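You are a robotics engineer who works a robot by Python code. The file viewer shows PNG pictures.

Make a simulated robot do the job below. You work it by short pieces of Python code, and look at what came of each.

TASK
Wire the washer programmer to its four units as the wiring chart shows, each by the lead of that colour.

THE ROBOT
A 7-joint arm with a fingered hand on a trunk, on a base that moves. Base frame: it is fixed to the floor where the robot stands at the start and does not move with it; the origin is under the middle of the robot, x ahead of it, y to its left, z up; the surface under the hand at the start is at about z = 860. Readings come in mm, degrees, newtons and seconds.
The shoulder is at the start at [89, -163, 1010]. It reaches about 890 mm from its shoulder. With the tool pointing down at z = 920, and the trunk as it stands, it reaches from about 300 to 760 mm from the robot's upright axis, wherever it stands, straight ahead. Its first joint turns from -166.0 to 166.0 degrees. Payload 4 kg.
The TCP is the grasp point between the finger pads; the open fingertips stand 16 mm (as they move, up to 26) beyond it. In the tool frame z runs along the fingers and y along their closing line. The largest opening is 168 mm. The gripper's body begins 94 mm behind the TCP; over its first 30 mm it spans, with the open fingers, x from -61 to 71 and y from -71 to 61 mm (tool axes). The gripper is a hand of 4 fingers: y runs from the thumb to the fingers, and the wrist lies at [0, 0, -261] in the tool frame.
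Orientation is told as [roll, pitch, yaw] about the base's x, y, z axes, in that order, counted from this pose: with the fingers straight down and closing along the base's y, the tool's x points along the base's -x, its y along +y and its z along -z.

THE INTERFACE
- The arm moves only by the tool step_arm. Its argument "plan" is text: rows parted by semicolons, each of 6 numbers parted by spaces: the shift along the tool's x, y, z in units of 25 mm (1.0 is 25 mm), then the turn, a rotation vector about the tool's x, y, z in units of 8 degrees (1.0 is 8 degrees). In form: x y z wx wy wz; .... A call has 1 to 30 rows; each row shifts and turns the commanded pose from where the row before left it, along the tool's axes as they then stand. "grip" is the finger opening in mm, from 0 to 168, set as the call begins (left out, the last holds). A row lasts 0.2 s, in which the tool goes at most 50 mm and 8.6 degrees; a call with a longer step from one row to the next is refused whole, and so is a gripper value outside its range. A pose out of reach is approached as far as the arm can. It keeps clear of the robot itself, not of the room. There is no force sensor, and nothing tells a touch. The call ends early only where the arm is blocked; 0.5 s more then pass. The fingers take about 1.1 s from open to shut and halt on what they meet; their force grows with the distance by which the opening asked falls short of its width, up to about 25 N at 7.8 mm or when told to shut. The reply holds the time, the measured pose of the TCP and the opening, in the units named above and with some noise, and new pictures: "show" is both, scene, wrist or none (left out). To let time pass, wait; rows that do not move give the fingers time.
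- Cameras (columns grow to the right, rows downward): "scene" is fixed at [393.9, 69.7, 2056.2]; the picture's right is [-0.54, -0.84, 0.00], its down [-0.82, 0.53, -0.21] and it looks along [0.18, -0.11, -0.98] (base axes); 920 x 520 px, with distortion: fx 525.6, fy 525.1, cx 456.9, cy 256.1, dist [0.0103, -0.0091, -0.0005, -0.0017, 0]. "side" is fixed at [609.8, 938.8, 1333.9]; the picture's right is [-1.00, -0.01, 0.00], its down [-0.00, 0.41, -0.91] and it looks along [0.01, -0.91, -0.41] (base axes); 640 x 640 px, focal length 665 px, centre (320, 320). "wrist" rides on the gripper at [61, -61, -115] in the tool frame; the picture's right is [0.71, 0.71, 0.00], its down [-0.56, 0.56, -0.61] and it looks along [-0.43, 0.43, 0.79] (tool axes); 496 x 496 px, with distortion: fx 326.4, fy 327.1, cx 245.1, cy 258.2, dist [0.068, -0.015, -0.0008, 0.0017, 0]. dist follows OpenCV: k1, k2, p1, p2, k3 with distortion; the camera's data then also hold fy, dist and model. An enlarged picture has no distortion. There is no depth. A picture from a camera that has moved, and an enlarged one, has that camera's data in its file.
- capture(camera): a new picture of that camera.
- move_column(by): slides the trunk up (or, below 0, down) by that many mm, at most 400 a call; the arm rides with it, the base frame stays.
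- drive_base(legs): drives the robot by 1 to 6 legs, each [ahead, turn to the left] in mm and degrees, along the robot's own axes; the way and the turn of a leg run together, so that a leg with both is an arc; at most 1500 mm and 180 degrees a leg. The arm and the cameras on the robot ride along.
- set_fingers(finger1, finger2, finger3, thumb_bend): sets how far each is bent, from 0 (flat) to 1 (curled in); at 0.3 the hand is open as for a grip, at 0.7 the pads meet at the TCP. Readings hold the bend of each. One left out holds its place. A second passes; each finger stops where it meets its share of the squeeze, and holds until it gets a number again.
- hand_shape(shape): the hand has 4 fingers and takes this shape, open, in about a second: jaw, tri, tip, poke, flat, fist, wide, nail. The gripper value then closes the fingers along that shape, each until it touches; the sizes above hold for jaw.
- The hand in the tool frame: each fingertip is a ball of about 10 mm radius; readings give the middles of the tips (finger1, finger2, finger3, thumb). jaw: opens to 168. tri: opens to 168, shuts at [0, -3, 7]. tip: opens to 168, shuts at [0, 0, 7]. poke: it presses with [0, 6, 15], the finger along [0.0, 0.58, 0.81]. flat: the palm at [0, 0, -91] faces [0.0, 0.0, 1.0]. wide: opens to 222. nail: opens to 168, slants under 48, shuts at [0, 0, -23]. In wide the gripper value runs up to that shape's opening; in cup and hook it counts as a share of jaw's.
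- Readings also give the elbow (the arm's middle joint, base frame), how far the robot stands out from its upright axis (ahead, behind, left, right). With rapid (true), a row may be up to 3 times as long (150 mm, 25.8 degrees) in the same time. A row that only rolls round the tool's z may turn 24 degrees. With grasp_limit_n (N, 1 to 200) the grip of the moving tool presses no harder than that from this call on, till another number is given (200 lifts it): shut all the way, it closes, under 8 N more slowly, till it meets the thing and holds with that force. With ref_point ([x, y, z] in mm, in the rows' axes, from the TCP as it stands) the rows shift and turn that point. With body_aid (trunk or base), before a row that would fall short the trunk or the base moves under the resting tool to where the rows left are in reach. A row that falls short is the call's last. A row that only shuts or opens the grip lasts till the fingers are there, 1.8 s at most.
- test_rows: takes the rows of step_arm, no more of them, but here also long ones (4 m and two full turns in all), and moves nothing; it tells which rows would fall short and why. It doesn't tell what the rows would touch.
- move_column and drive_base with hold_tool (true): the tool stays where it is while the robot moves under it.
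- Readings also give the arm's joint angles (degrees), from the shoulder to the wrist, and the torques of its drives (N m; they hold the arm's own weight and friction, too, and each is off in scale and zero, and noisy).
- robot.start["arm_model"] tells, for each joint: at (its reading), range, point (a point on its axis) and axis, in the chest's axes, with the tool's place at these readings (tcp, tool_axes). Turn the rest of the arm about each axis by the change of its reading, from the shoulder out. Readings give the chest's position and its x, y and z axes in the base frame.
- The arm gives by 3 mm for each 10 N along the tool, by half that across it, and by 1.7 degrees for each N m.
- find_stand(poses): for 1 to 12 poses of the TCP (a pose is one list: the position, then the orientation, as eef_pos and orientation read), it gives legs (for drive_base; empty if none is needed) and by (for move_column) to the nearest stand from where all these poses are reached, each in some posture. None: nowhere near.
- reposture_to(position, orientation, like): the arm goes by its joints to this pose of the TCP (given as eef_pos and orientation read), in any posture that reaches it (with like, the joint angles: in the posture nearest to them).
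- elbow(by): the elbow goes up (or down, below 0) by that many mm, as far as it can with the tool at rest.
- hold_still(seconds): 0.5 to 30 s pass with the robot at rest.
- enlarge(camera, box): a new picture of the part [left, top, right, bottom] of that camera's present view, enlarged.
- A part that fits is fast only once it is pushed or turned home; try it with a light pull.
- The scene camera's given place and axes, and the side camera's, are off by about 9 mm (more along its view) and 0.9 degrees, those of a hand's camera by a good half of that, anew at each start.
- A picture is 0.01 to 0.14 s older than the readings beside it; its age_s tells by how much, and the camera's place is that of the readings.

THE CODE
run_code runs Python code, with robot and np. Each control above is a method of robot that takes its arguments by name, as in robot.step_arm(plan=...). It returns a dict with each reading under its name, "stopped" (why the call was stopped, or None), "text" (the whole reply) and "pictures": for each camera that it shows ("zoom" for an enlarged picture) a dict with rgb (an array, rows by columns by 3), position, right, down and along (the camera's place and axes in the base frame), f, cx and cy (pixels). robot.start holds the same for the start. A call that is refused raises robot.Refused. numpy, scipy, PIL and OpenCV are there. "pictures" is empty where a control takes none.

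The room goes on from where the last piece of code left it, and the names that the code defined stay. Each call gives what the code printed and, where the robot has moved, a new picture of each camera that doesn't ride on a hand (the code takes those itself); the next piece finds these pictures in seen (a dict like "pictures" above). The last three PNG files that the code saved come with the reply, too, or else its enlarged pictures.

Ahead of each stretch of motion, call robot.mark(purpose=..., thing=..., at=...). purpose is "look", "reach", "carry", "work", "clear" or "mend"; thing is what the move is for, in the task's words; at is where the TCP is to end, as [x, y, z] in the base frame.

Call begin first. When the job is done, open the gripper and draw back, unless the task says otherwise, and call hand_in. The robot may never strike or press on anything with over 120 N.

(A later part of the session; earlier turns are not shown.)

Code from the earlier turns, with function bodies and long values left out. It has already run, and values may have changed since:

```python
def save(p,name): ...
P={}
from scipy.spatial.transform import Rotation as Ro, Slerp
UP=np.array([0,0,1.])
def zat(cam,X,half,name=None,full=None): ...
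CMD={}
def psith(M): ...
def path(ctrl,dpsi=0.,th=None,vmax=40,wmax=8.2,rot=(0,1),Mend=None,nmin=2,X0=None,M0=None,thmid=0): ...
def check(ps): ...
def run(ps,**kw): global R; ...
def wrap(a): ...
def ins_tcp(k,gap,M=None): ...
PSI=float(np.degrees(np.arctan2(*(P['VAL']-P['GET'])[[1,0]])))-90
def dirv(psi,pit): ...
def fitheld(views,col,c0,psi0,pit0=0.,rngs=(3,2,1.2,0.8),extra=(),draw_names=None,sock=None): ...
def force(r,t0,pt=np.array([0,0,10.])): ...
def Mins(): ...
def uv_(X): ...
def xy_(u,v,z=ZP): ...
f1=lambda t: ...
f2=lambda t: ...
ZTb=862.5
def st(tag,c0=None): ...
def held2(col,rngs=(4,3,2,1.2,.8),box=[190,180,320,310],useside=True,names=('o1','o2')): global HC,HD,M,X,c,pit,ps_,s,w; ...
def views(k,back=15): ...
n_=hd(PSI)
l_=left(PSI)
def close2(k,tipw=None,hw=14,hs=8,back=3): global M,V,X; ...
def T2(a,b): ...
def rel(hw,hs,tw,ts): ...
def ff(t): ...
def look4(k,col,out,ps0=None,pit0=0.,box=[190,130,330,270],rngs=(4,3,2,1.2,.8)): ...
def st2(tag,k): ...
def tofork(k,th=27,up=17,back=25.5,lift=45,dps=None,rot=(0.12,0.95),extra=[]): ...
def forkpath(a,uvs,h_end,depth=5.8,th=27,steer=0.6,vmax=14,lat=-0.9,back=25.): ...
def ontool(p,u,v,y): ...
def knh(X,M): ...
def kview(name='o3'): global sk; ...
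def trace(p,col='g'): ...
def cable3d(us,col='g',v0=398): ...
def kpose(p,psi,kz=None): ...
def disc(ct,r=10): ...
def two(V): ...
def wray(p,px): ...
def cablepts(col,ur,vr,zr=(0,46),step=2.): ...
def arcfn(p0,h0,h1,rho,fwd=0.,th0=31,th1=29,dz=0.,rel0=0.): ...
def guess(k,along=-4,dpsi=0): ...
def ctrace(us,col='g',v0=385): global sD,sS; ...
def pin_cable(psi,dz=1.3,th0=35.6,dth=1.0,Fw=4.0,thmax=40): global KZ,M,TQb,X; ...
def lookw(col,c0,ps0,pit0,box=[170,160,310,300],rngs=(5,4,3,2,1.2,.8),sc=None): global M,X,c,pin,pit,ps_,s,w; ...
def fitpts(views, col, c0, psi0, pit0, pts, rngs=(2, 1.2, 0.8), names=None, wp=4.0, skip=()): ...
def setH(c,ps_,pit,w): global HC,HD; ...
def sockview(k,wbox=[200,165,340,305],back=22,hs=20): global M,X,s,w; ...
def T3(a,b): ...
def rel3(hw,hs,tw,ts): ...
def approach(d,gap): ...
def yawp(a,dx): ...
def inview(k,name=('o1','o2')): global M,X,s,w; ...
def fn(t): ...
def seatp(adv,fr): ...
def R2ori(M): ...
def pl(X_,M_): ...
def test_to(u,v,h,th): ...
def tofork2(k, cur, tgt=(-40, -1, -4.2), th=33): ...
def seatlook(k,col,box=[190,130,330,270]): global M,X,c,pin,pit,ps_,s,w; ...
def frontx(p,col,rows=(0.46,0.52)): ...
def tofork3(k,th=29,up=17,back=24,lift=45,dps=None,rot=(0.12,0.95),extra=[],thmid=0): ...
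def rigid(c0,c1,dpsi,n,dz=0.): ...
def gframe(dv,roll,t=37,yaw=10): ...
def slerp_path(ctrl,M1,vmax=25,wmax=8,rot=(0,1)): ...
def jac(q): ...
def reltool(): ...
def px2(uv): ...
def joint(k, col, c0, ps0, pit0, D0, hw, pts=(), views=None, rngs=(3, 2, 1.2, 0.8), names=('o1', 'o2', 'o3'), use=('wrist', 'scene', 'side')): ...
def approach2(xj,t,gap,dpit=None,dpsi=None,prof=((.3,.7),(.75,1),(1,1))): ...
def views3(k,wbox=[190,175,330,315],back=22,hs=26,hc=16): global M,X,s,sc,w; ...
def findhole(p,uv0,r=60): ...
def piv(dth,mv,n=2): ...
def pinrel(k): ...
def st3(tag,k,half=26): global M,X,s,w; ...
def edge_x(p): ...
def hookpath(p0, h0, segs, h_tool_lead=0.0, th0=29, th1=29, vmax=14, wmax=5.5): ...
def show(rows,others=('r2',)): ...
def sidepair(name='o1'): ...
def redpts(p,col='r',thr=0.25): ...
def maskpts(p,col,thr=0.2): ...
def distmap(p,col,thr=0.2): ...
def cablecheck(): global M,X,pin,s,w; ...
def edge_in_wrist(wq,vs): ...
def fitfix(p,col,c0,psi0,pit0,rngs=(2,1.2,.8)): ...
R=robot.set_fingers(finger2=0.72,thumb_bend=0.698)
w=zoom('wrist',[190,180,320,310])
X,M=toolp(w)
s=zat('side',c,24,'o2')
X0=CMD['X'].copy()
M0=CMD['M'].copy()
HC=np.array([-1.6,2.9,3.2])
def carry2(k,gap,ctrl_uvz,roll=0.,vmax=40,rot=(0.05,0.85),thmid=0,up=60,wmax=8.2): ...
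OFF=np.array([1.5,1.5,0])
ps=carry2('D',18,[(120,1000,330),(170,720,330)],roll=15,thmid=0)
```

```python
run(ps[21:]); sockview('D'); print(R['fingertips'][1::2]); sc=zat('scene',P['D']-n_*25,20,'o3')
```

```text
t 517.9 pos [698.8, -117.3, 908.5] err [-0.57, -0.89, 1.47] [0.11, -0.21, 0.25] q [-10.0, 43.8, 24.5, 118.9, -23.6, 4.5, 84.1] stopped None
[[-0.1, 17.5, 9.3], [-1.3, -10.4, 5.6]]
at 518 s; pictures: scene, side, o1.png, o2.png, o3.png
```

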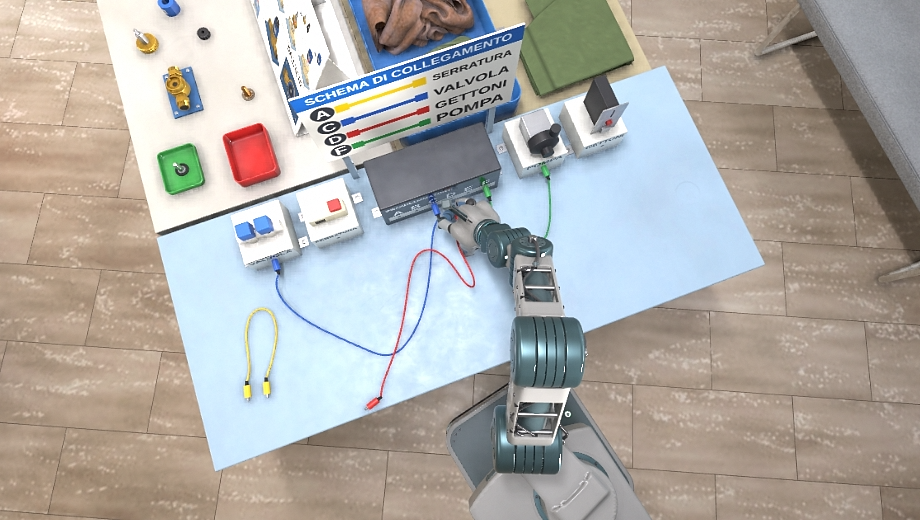

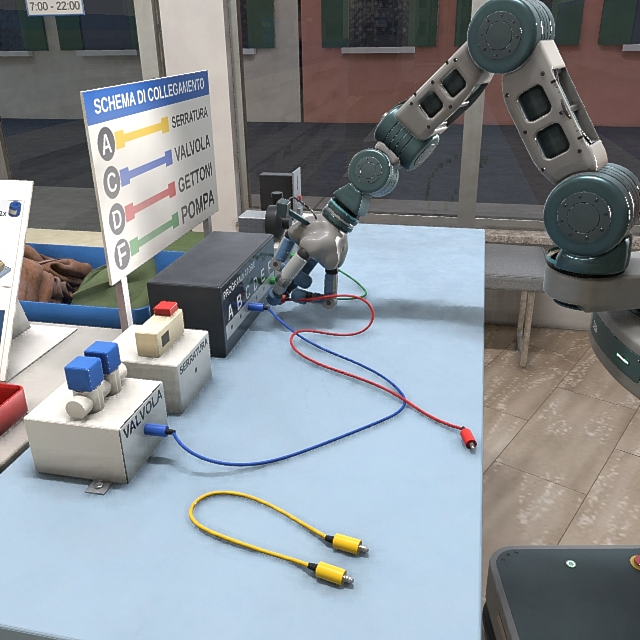

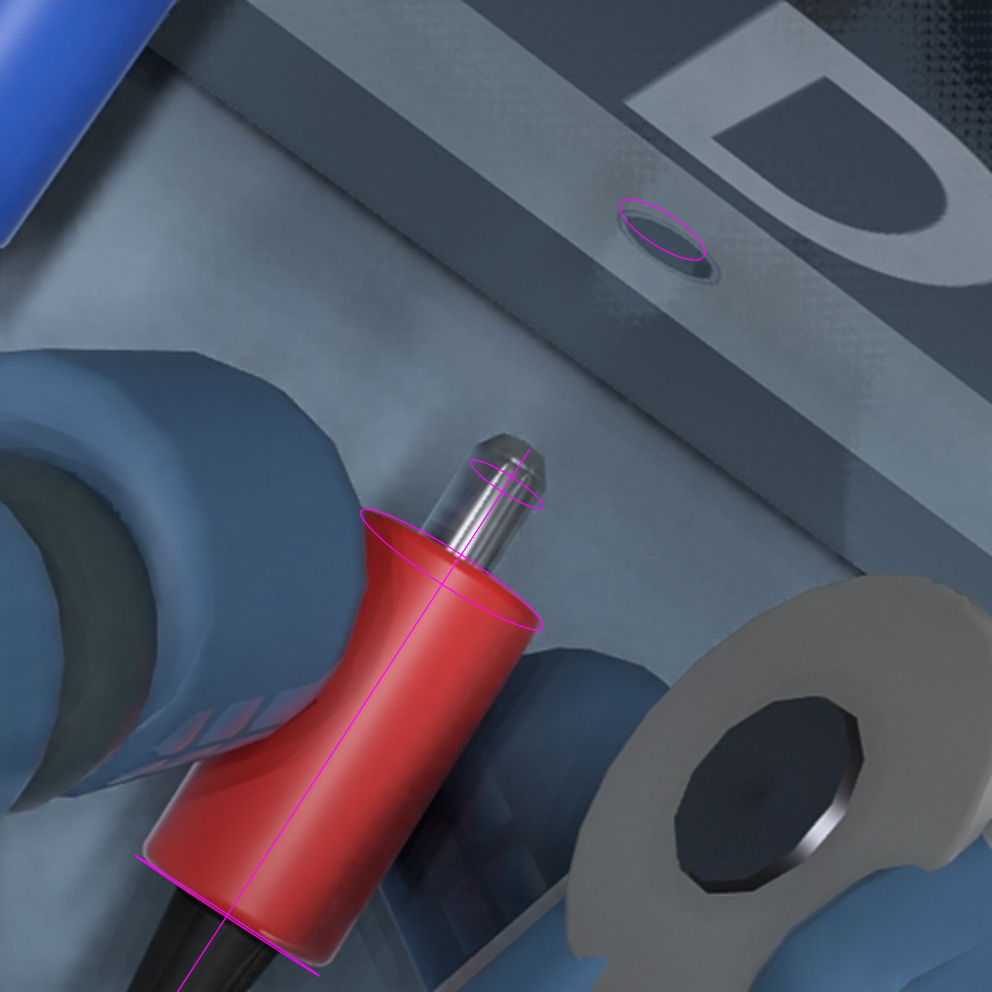

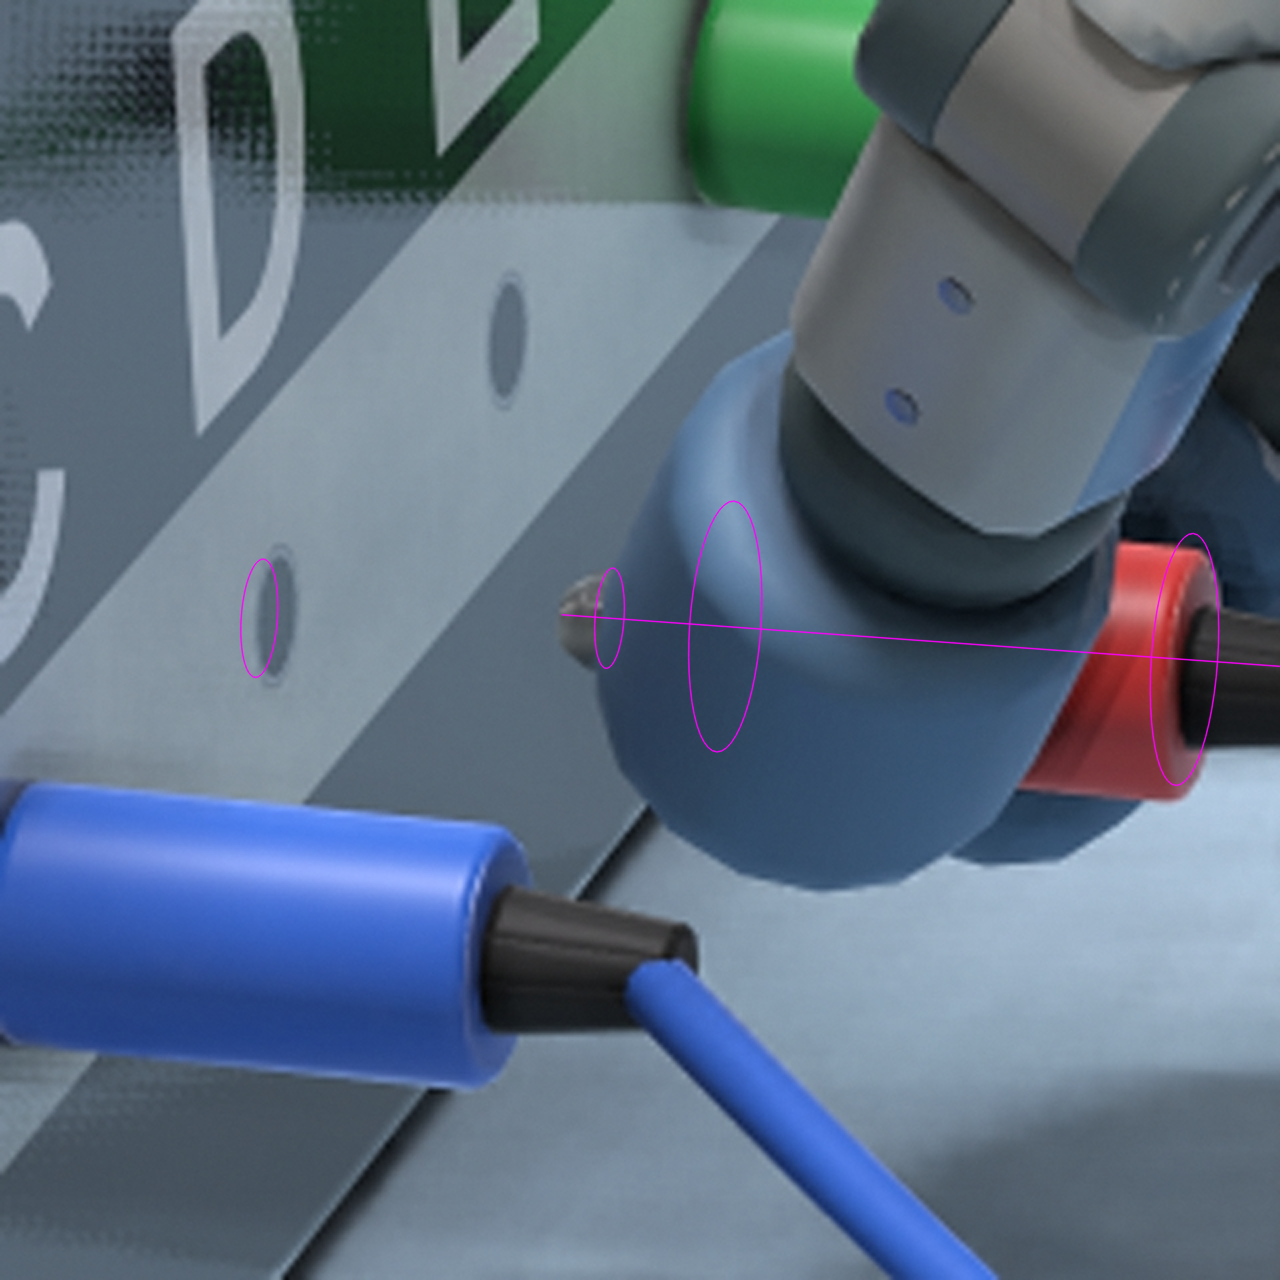

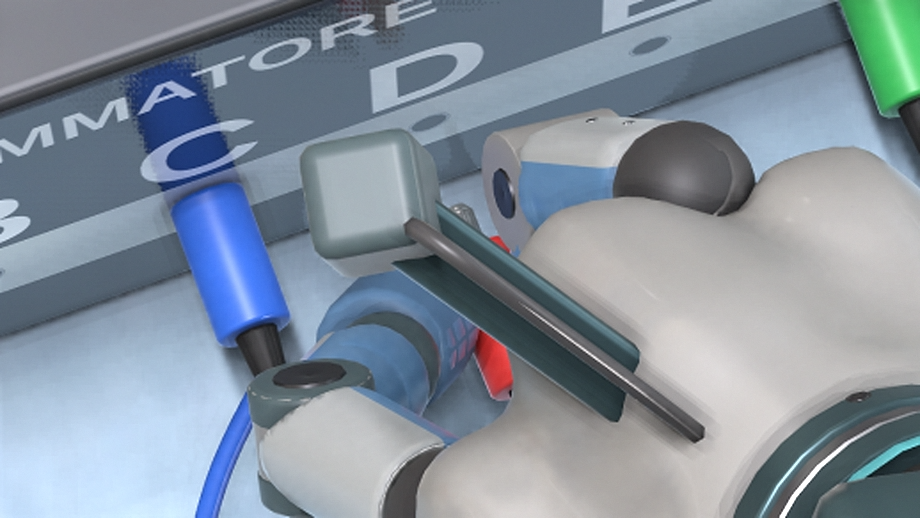

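```python
hw,nn=findhole(w,px2((669,247)),50); hs,n2=findhole(s,px2((276,615)),90); print(hw,nn,hs,n2)
d=rel3((669,247),(276,616),(521,448),(567,620))
cc,p_,t_=fitpts([w,s],'r',X+M@HC,PSI,0.,[(0,22,(521,448)),(1,22,(567,620))],names=('o1','o2'))
H,_=T3((669,247),(276,616)); dd=cc+dirv(p_,t_)*22-H; print('model tip-hole',round(dd@n_,2),round(dd@l_,2),round(dd[2],2))
```

```text
(np.float64(670.1970546984572), np.float64(247.87447405329593)) 713 (np.float64(276.1556854410202), np.float64(616.5786397449522)) 941
tip-hole along -16.82 left 1.25 up 1.52 [0.03 0.1 ] [ 736.25 -129.45  902.57]
rp 6.70 side shift -0.5 psi -11.0 pit 1.3
model tip-hole -16.42 1.18 1.4
at 518 s; pictures: o1.png, o2.png
```

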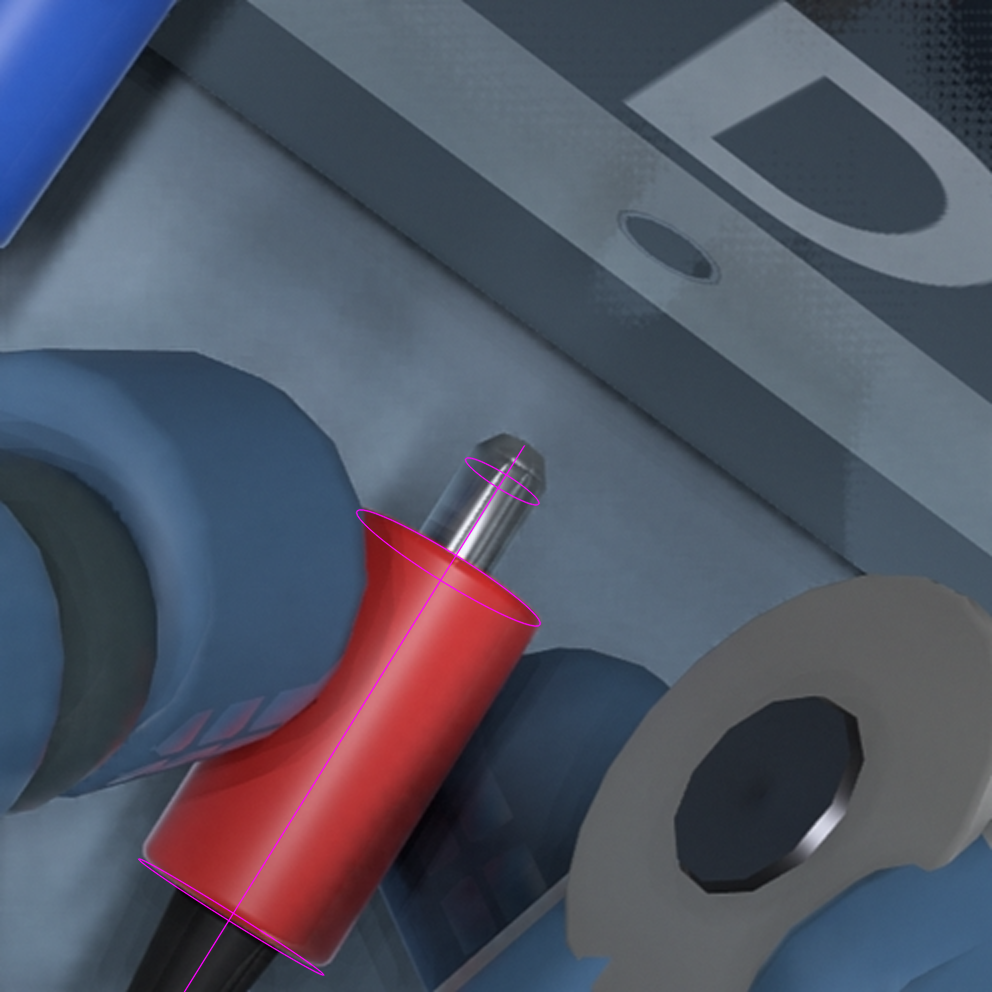

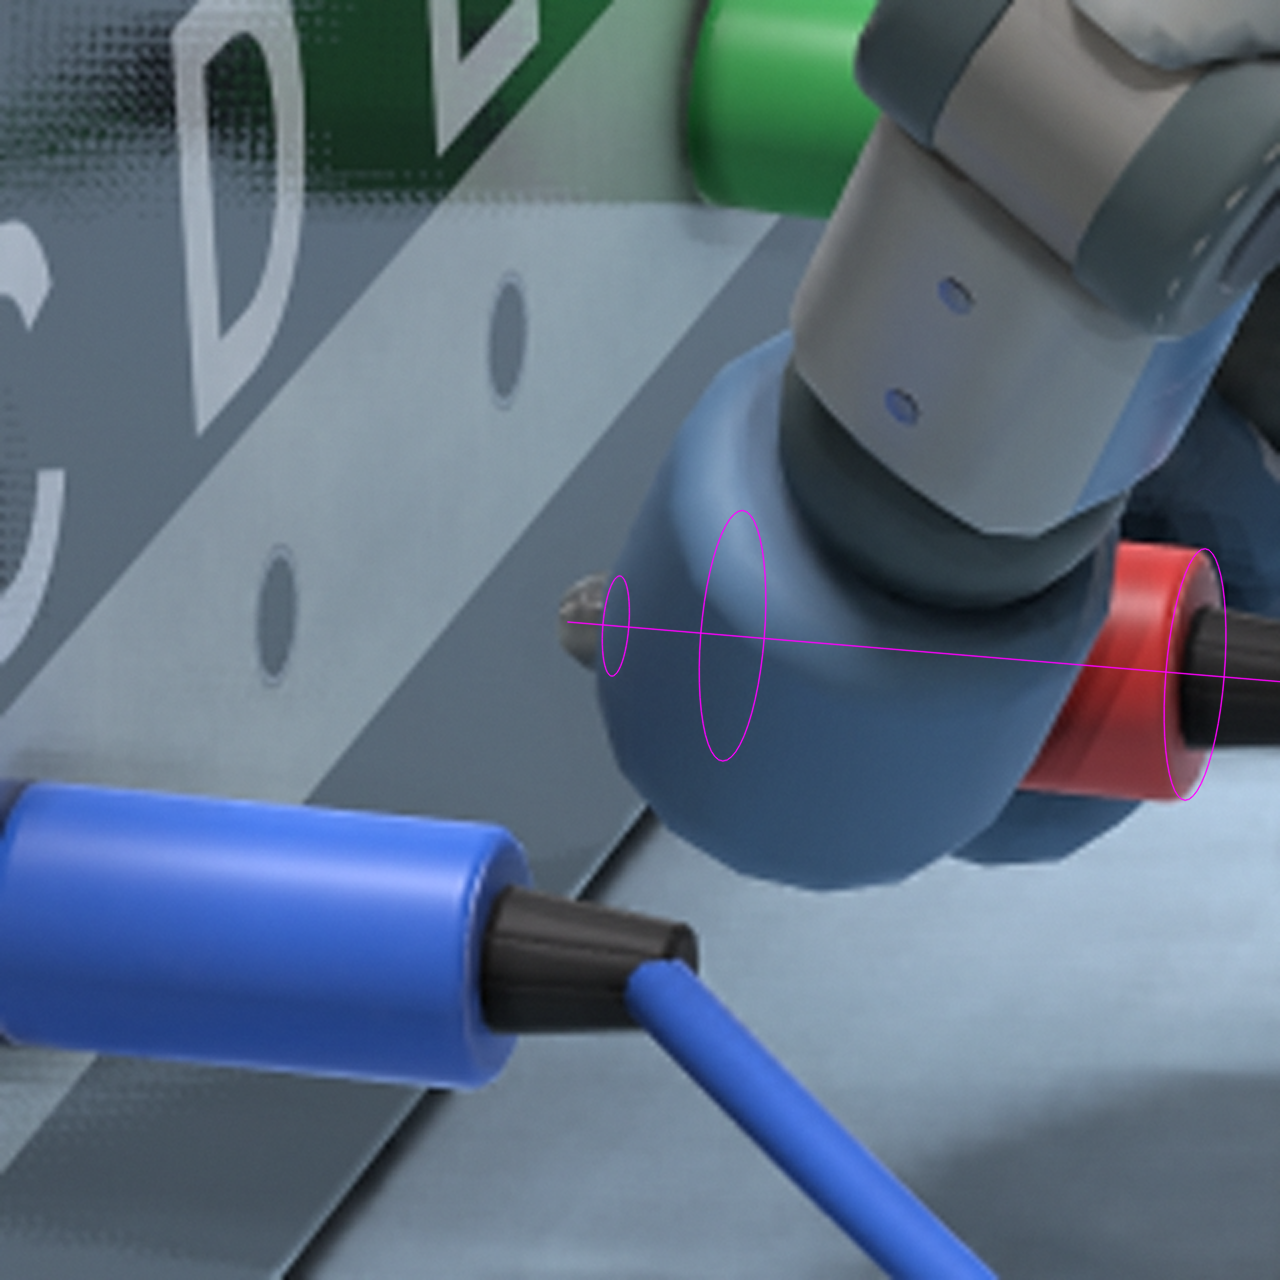

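```python
P['D']=H.copy(); setH(cc,p_,t_,w)
approach(np.array(d),3); sockview('D')
```

```text
HC [-1.94  3.25  3.78] HD [ 0.81 -0.06  0.58] yaw rel 3.6 tilt rel 35.5
t 519.0 pos [711.6, -120.5, 905.1] err [-1.0, 0.1, -0.41] [0.11, -0.21, 0.15] q [-9.7, 42.5, 26.8, 115.7, -23.1, 5.0, 85.2] stopped None
at 519 s; pictures: scene, side, o1.png, o2.png
```

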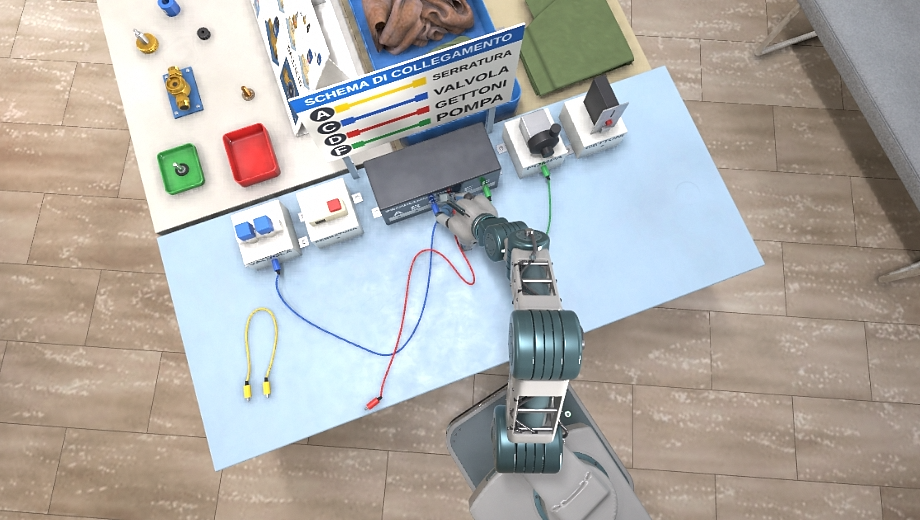

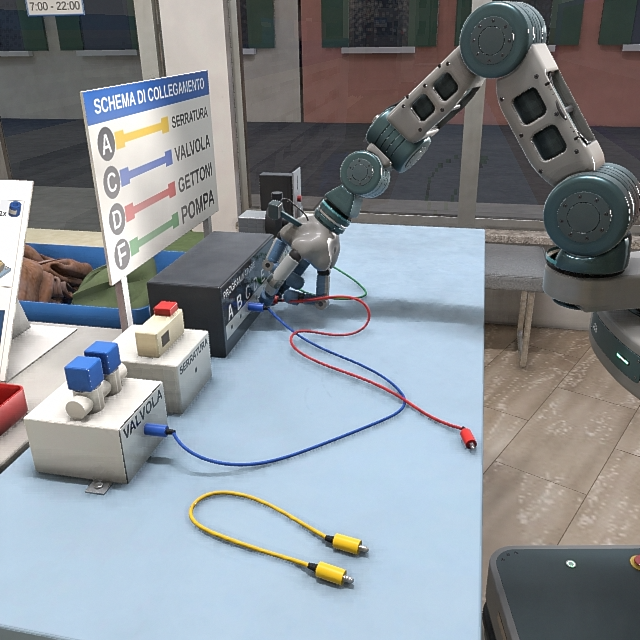

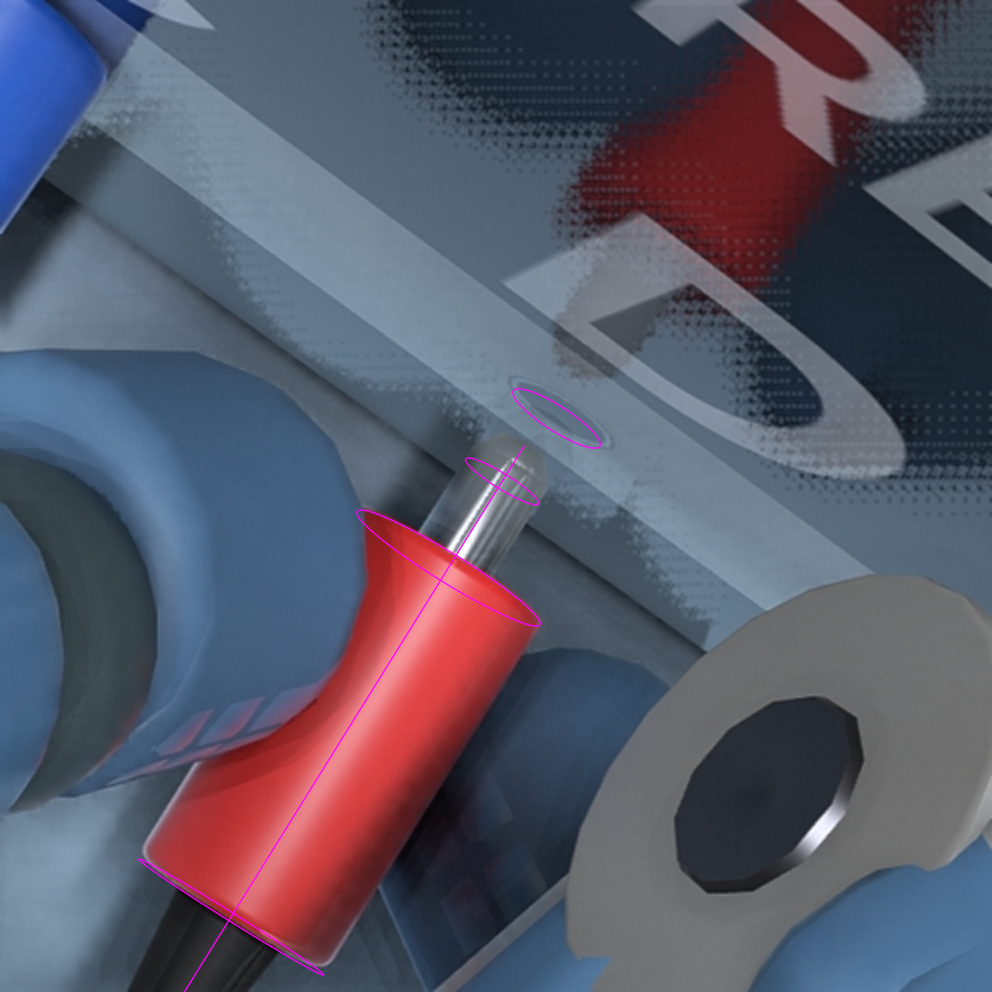

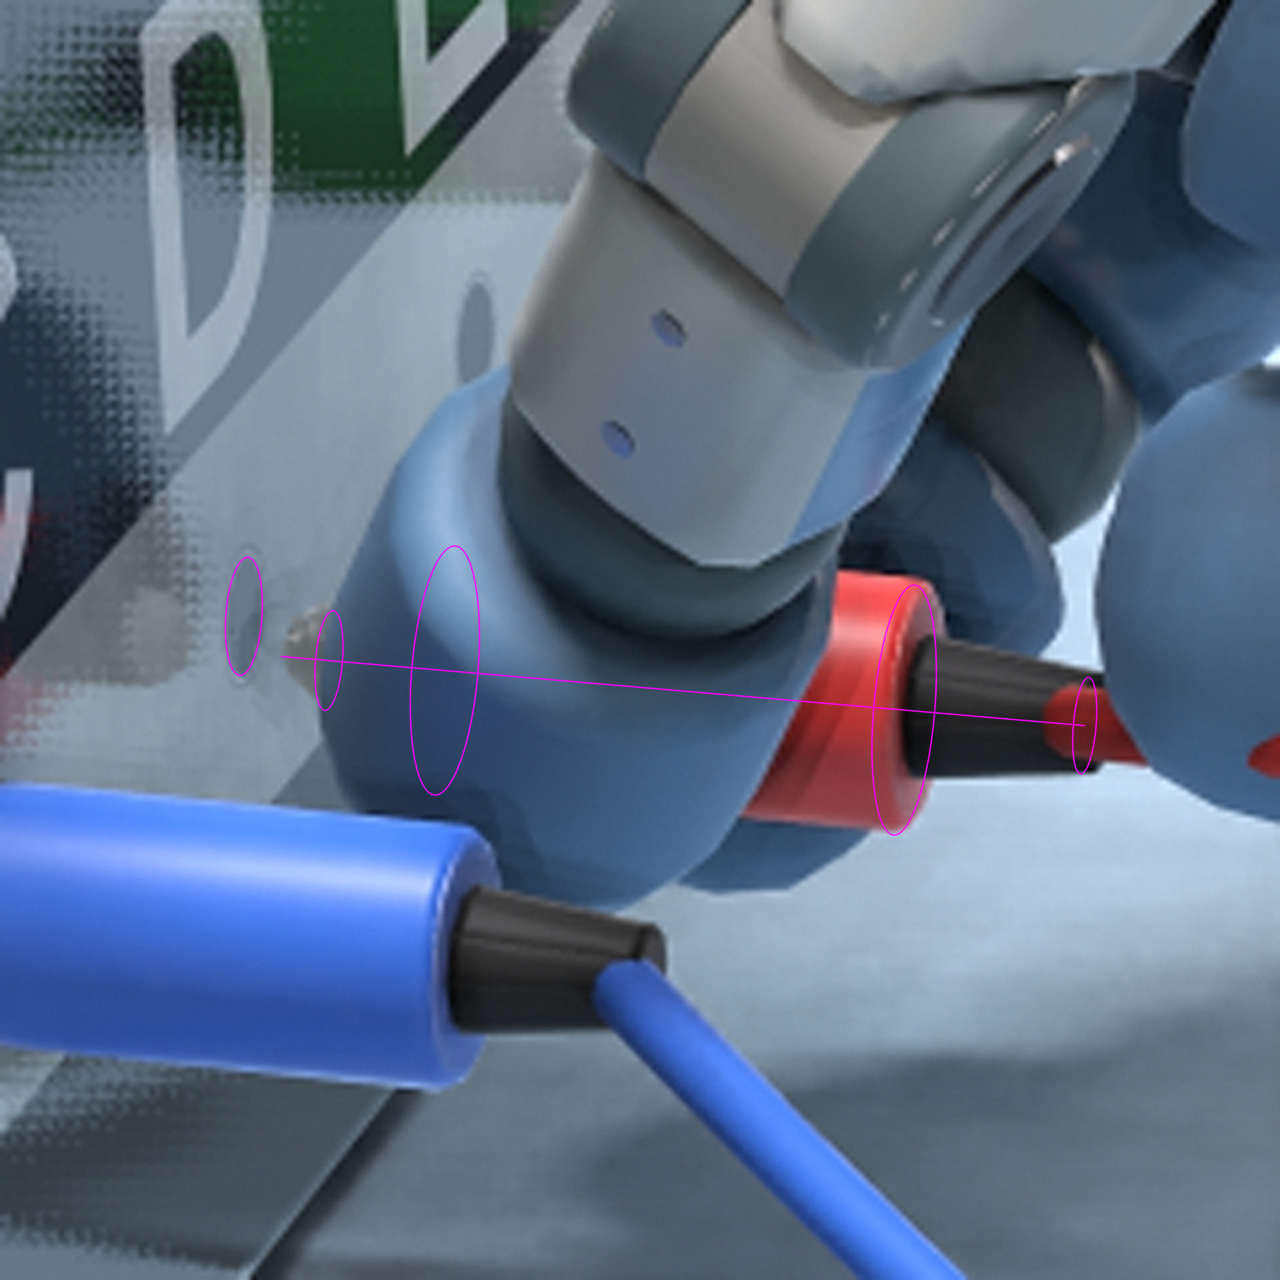

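```python
d=rel3((561,413),(244,616),(521,448),(288,649))
```

```text
tip-hole along -2.78 left 0.64 up -1.49 [0.22 0.06] [ 736.46 -129.65  902.52]
at 519 s; pictures: none, as the robot has not moved
```

```python
robot.mark(purpose='work',thing='push red plug into socket D',at=[float(v) for v in CMD['X']+n_*9])
X0=CMD['X'].copy(); M0=CMD['M'].copy(); TQb=np.array(R['joint torques'])
run([(X0+UP*1.3-l_*.6+n_*.8,M0),(X0+UP*1.4-l_*.6+n_*1.6,M0)]); sockview('D'); save(w,'o3.png')
```

```text
t 519.9 pos [712.9, -121.6, 905.5] err [-1.13, -0.07, -1.41] [0.11, -0.21, 0.15] q [-9.6, 42.4, 26.9, 115.4, -23.1, 5.1, 85.3] stopped None
at 520 s; pictures: scene, side, o1.png, o2.png, o3.png
```

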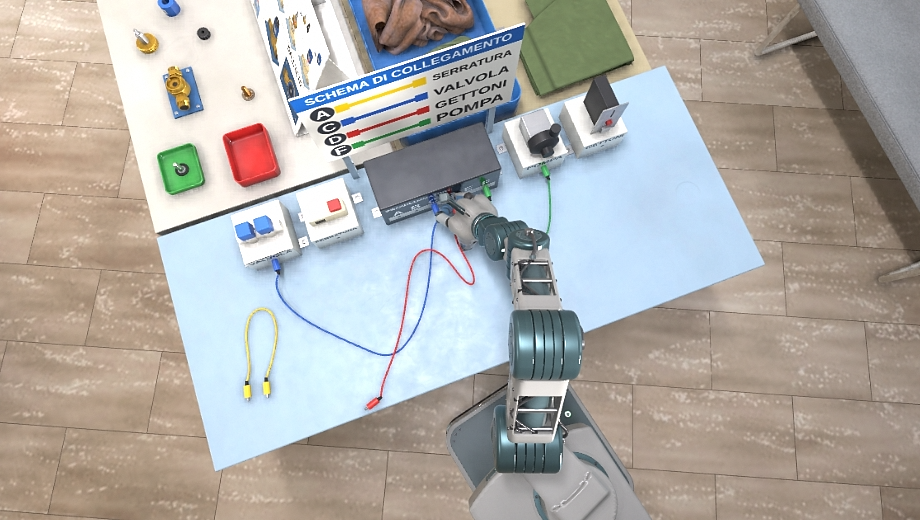

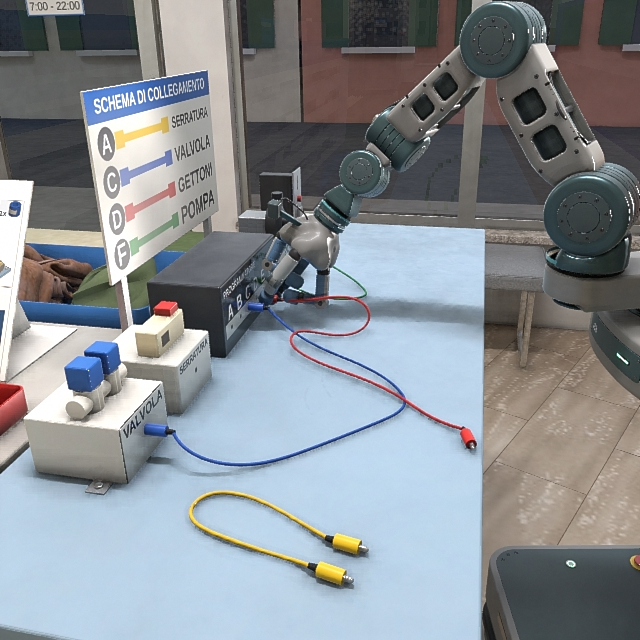

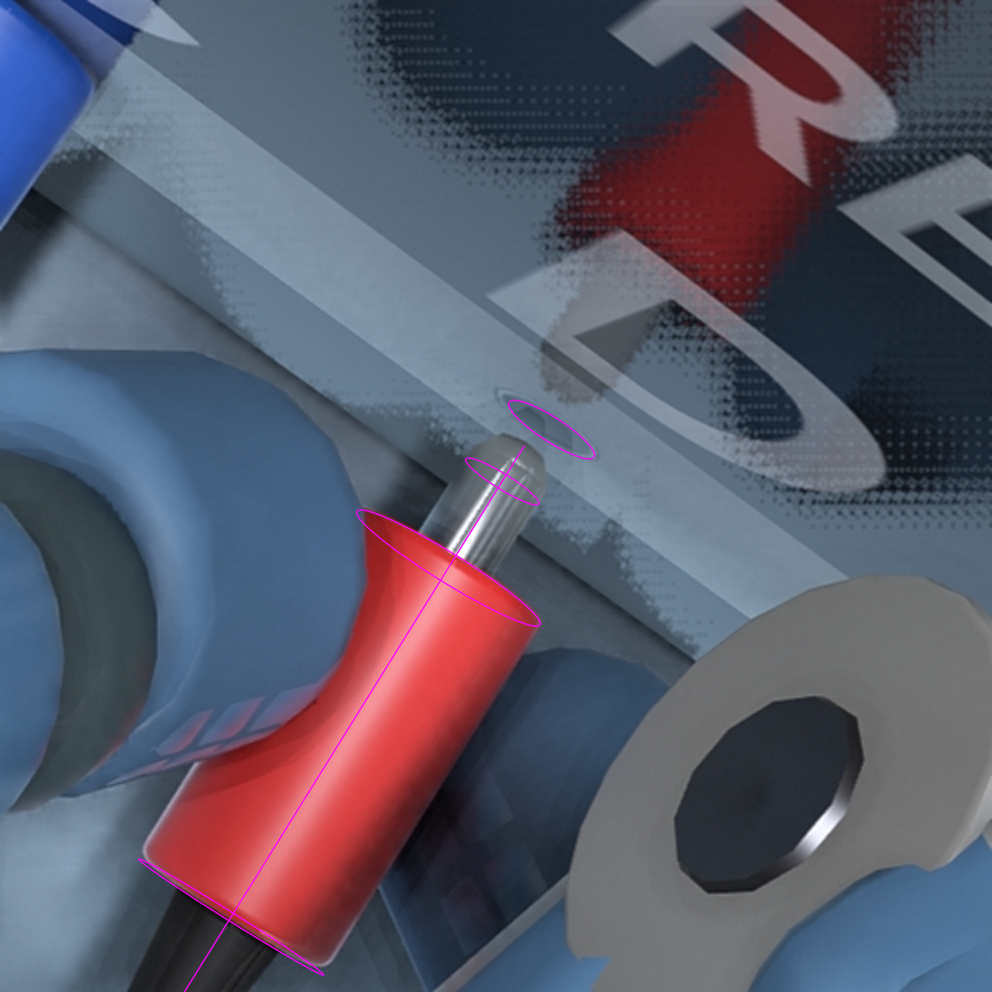

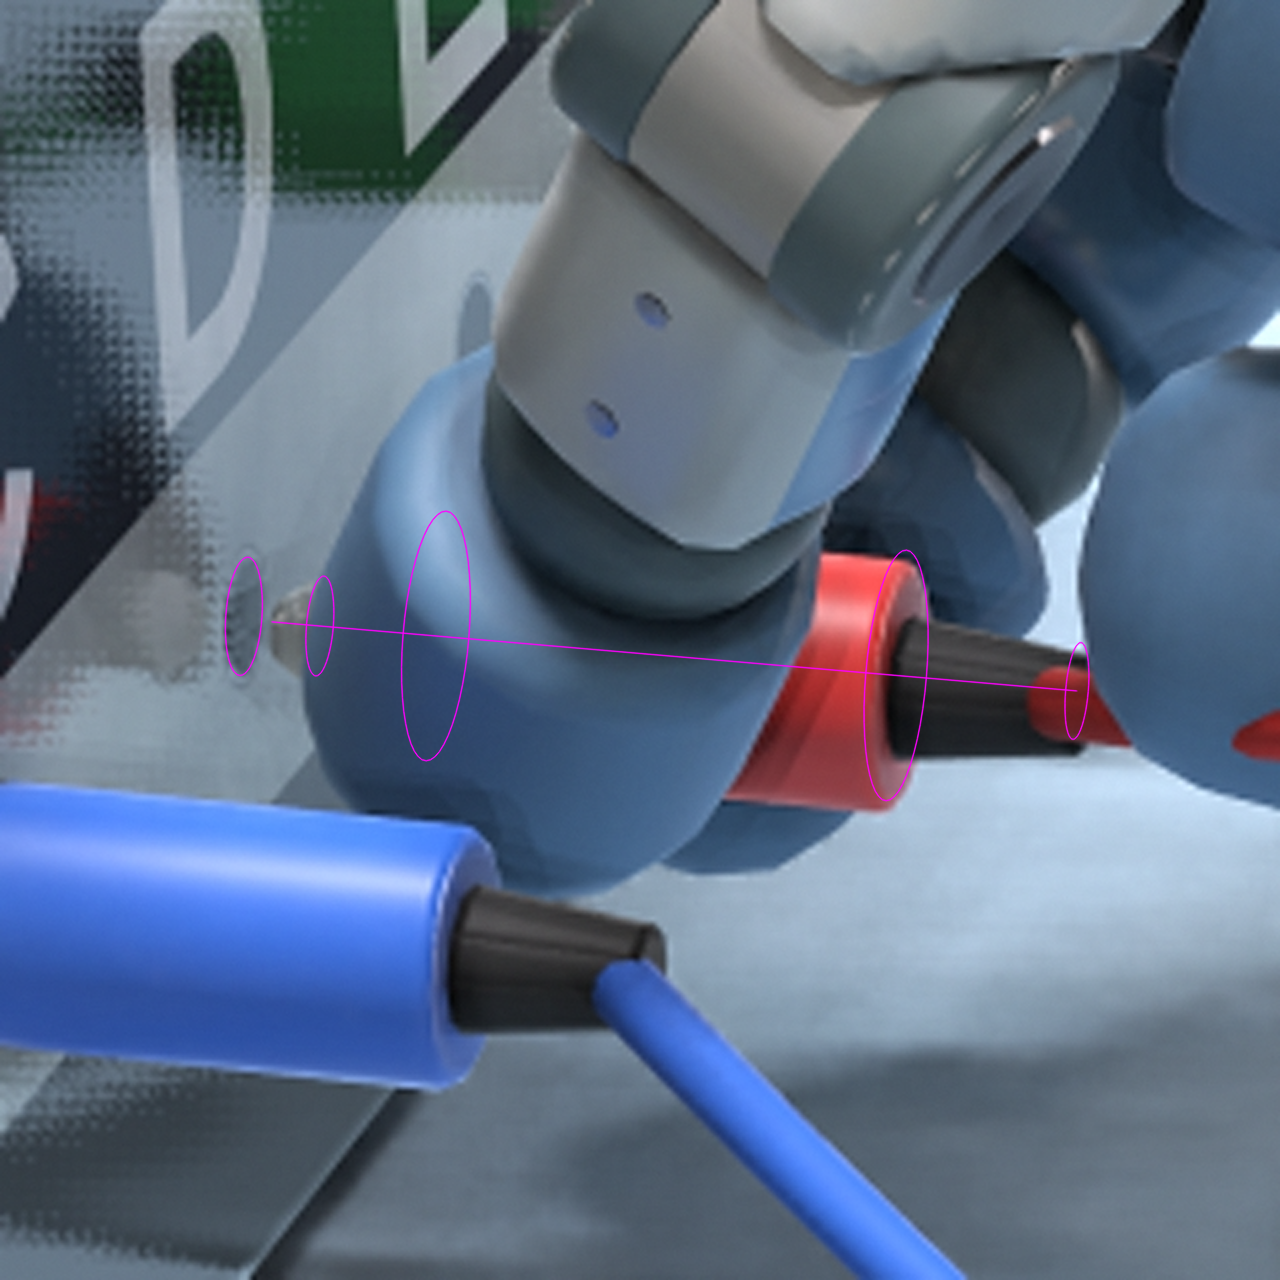

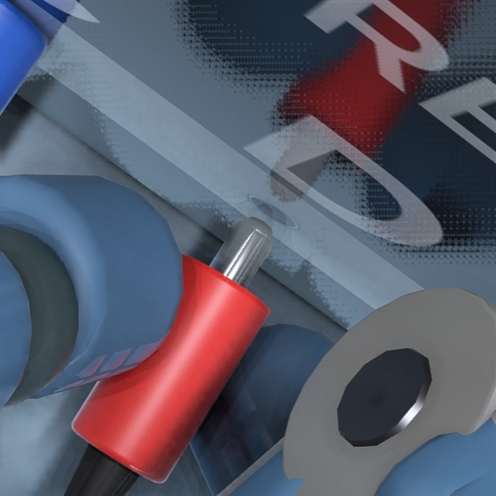

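```python
d=rel3((546,425),(244,616),(521,448),(273,631))
X0=CMD['X'].copy(); lat=-(d-(d@n_)*n_); gap=-d@n_
run([(X0+lat+n_*0.8,M0),(X0+lat+n_*(gap+1.5),M0),(X0+lat+n_*(gap+4),M0),(X0+lat+n_*(gap+6.3),M0)])
print(force(R,TQb),R['fingertips'][1::2]); sockview('D')
cc,p_,t_=fitheld([w,s],'r',X+M@HC,PSI,0.,draw_names=('o1','o2'),sock=P['D']); dd=cc+dirv(p_,t_)*22-P['D']; print(p_,t_,'tip-hole',round(dd@n_,2),round(dd@l_,2),round(dd[2],2))
```

```text
tip-hole along -1.88 left 0.45 up -0.57 [0.09 0.04] [ 736.25 -128.99  902.76]
t 521.2 pos [717.9, -123.2, 906.2] err [-4.03, 0.53, -1.28] [0.2, -0.03, 0.15] q [-9.3, 41.7, 27.7, 113.6, -22.8, 6.1, 86.0] stopped None
[-6.5  0.1  1.1] [[-0.1, 17.5, 9.3], [-1.3, -10.4, 5.6]]
edges [('wrist', 'body', 81), ('wrist', 'boot', 7), ('side', 'body', 37), ('side', 'boot', 12)] med res 0.084 rp 6.67
-8.333827663822241 5.129193619494847 tip-hole 3.87 0.9 2.07
at 521 s; pictures: scene, side, o1.png, o2.png
```

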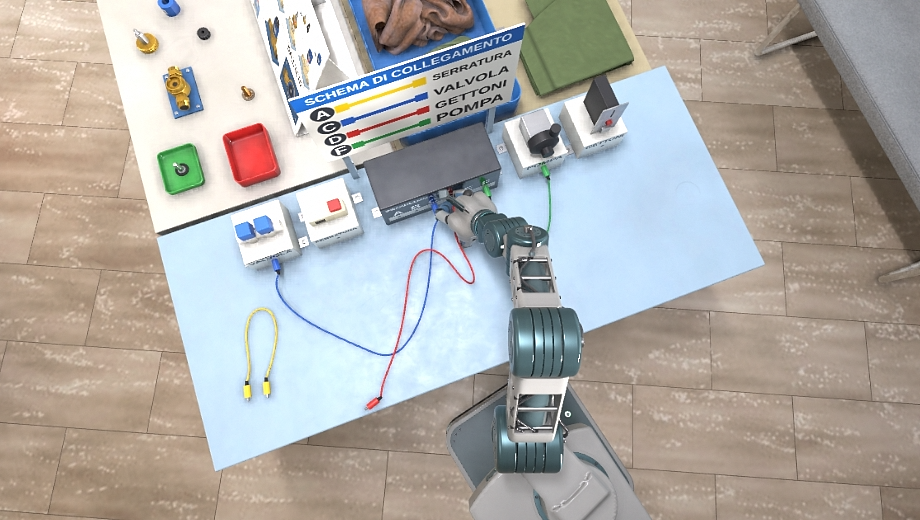

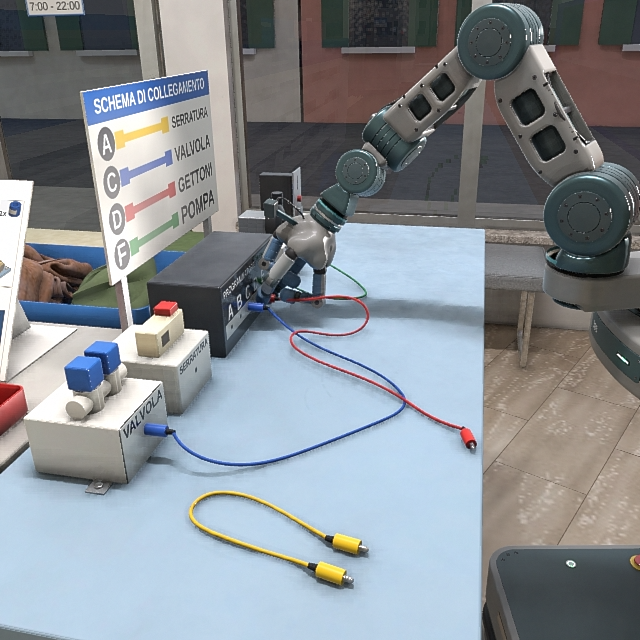

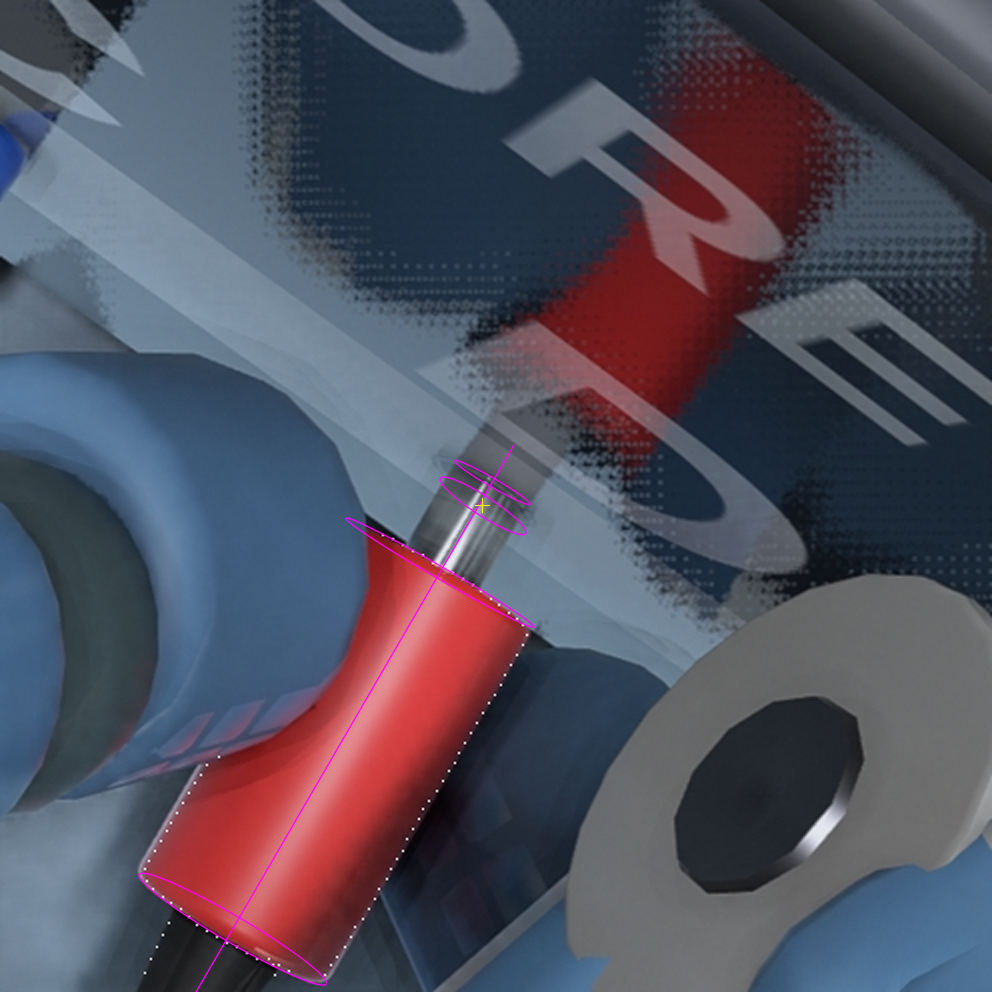

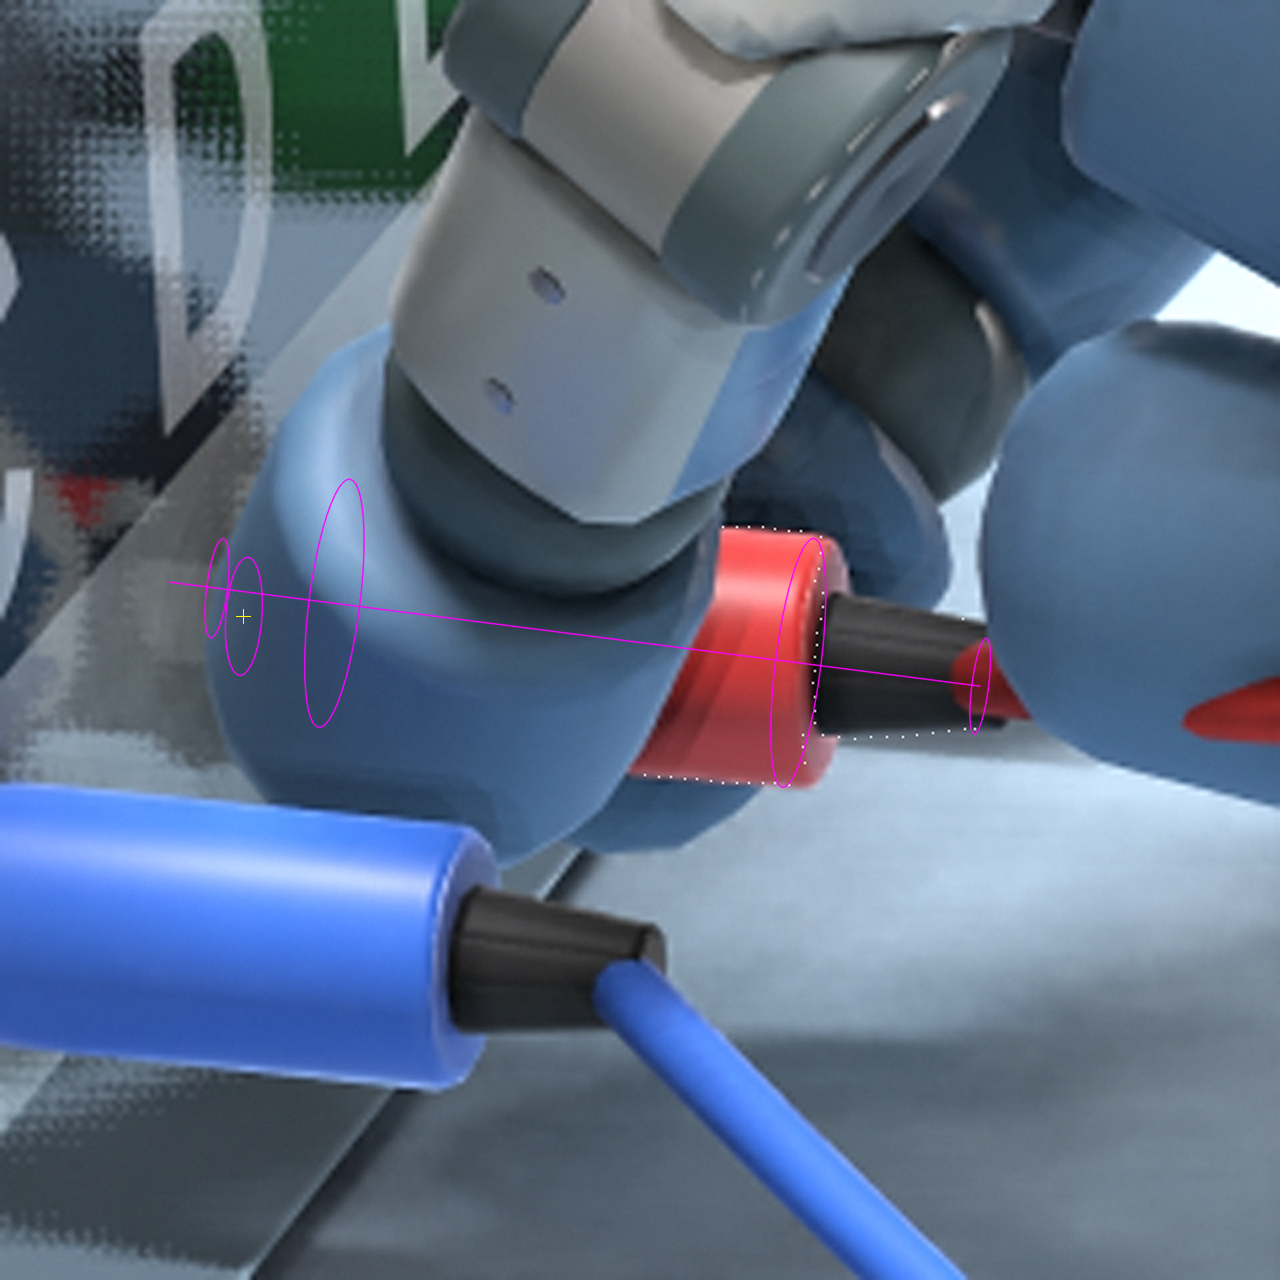

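```python
X0=CMD['X'].copy()
run([(X0+n_*1.5-UP*.2,M0),(X0+n_*3-UP*.3,M0)]); print(force(R,TQb),R['fingertips'][1::2]); sockview('D')
```

```text
t 522.2 pos [722.3, -124.3, 905.8] err [-2.56, 0.07, -1.38] [0.16, -0.12, 0.15] q [-9.3, 41.4, 28.2, 112.8, -22.6, 6.2, 86.4] stopped None
[-1.8 -0.9 -1.3] [[-0.1, 15.5, 8.9], [-0.4, -10.5, 7.5]]
at 522 s; pictures: scene, side, o1.png, o2.png
```

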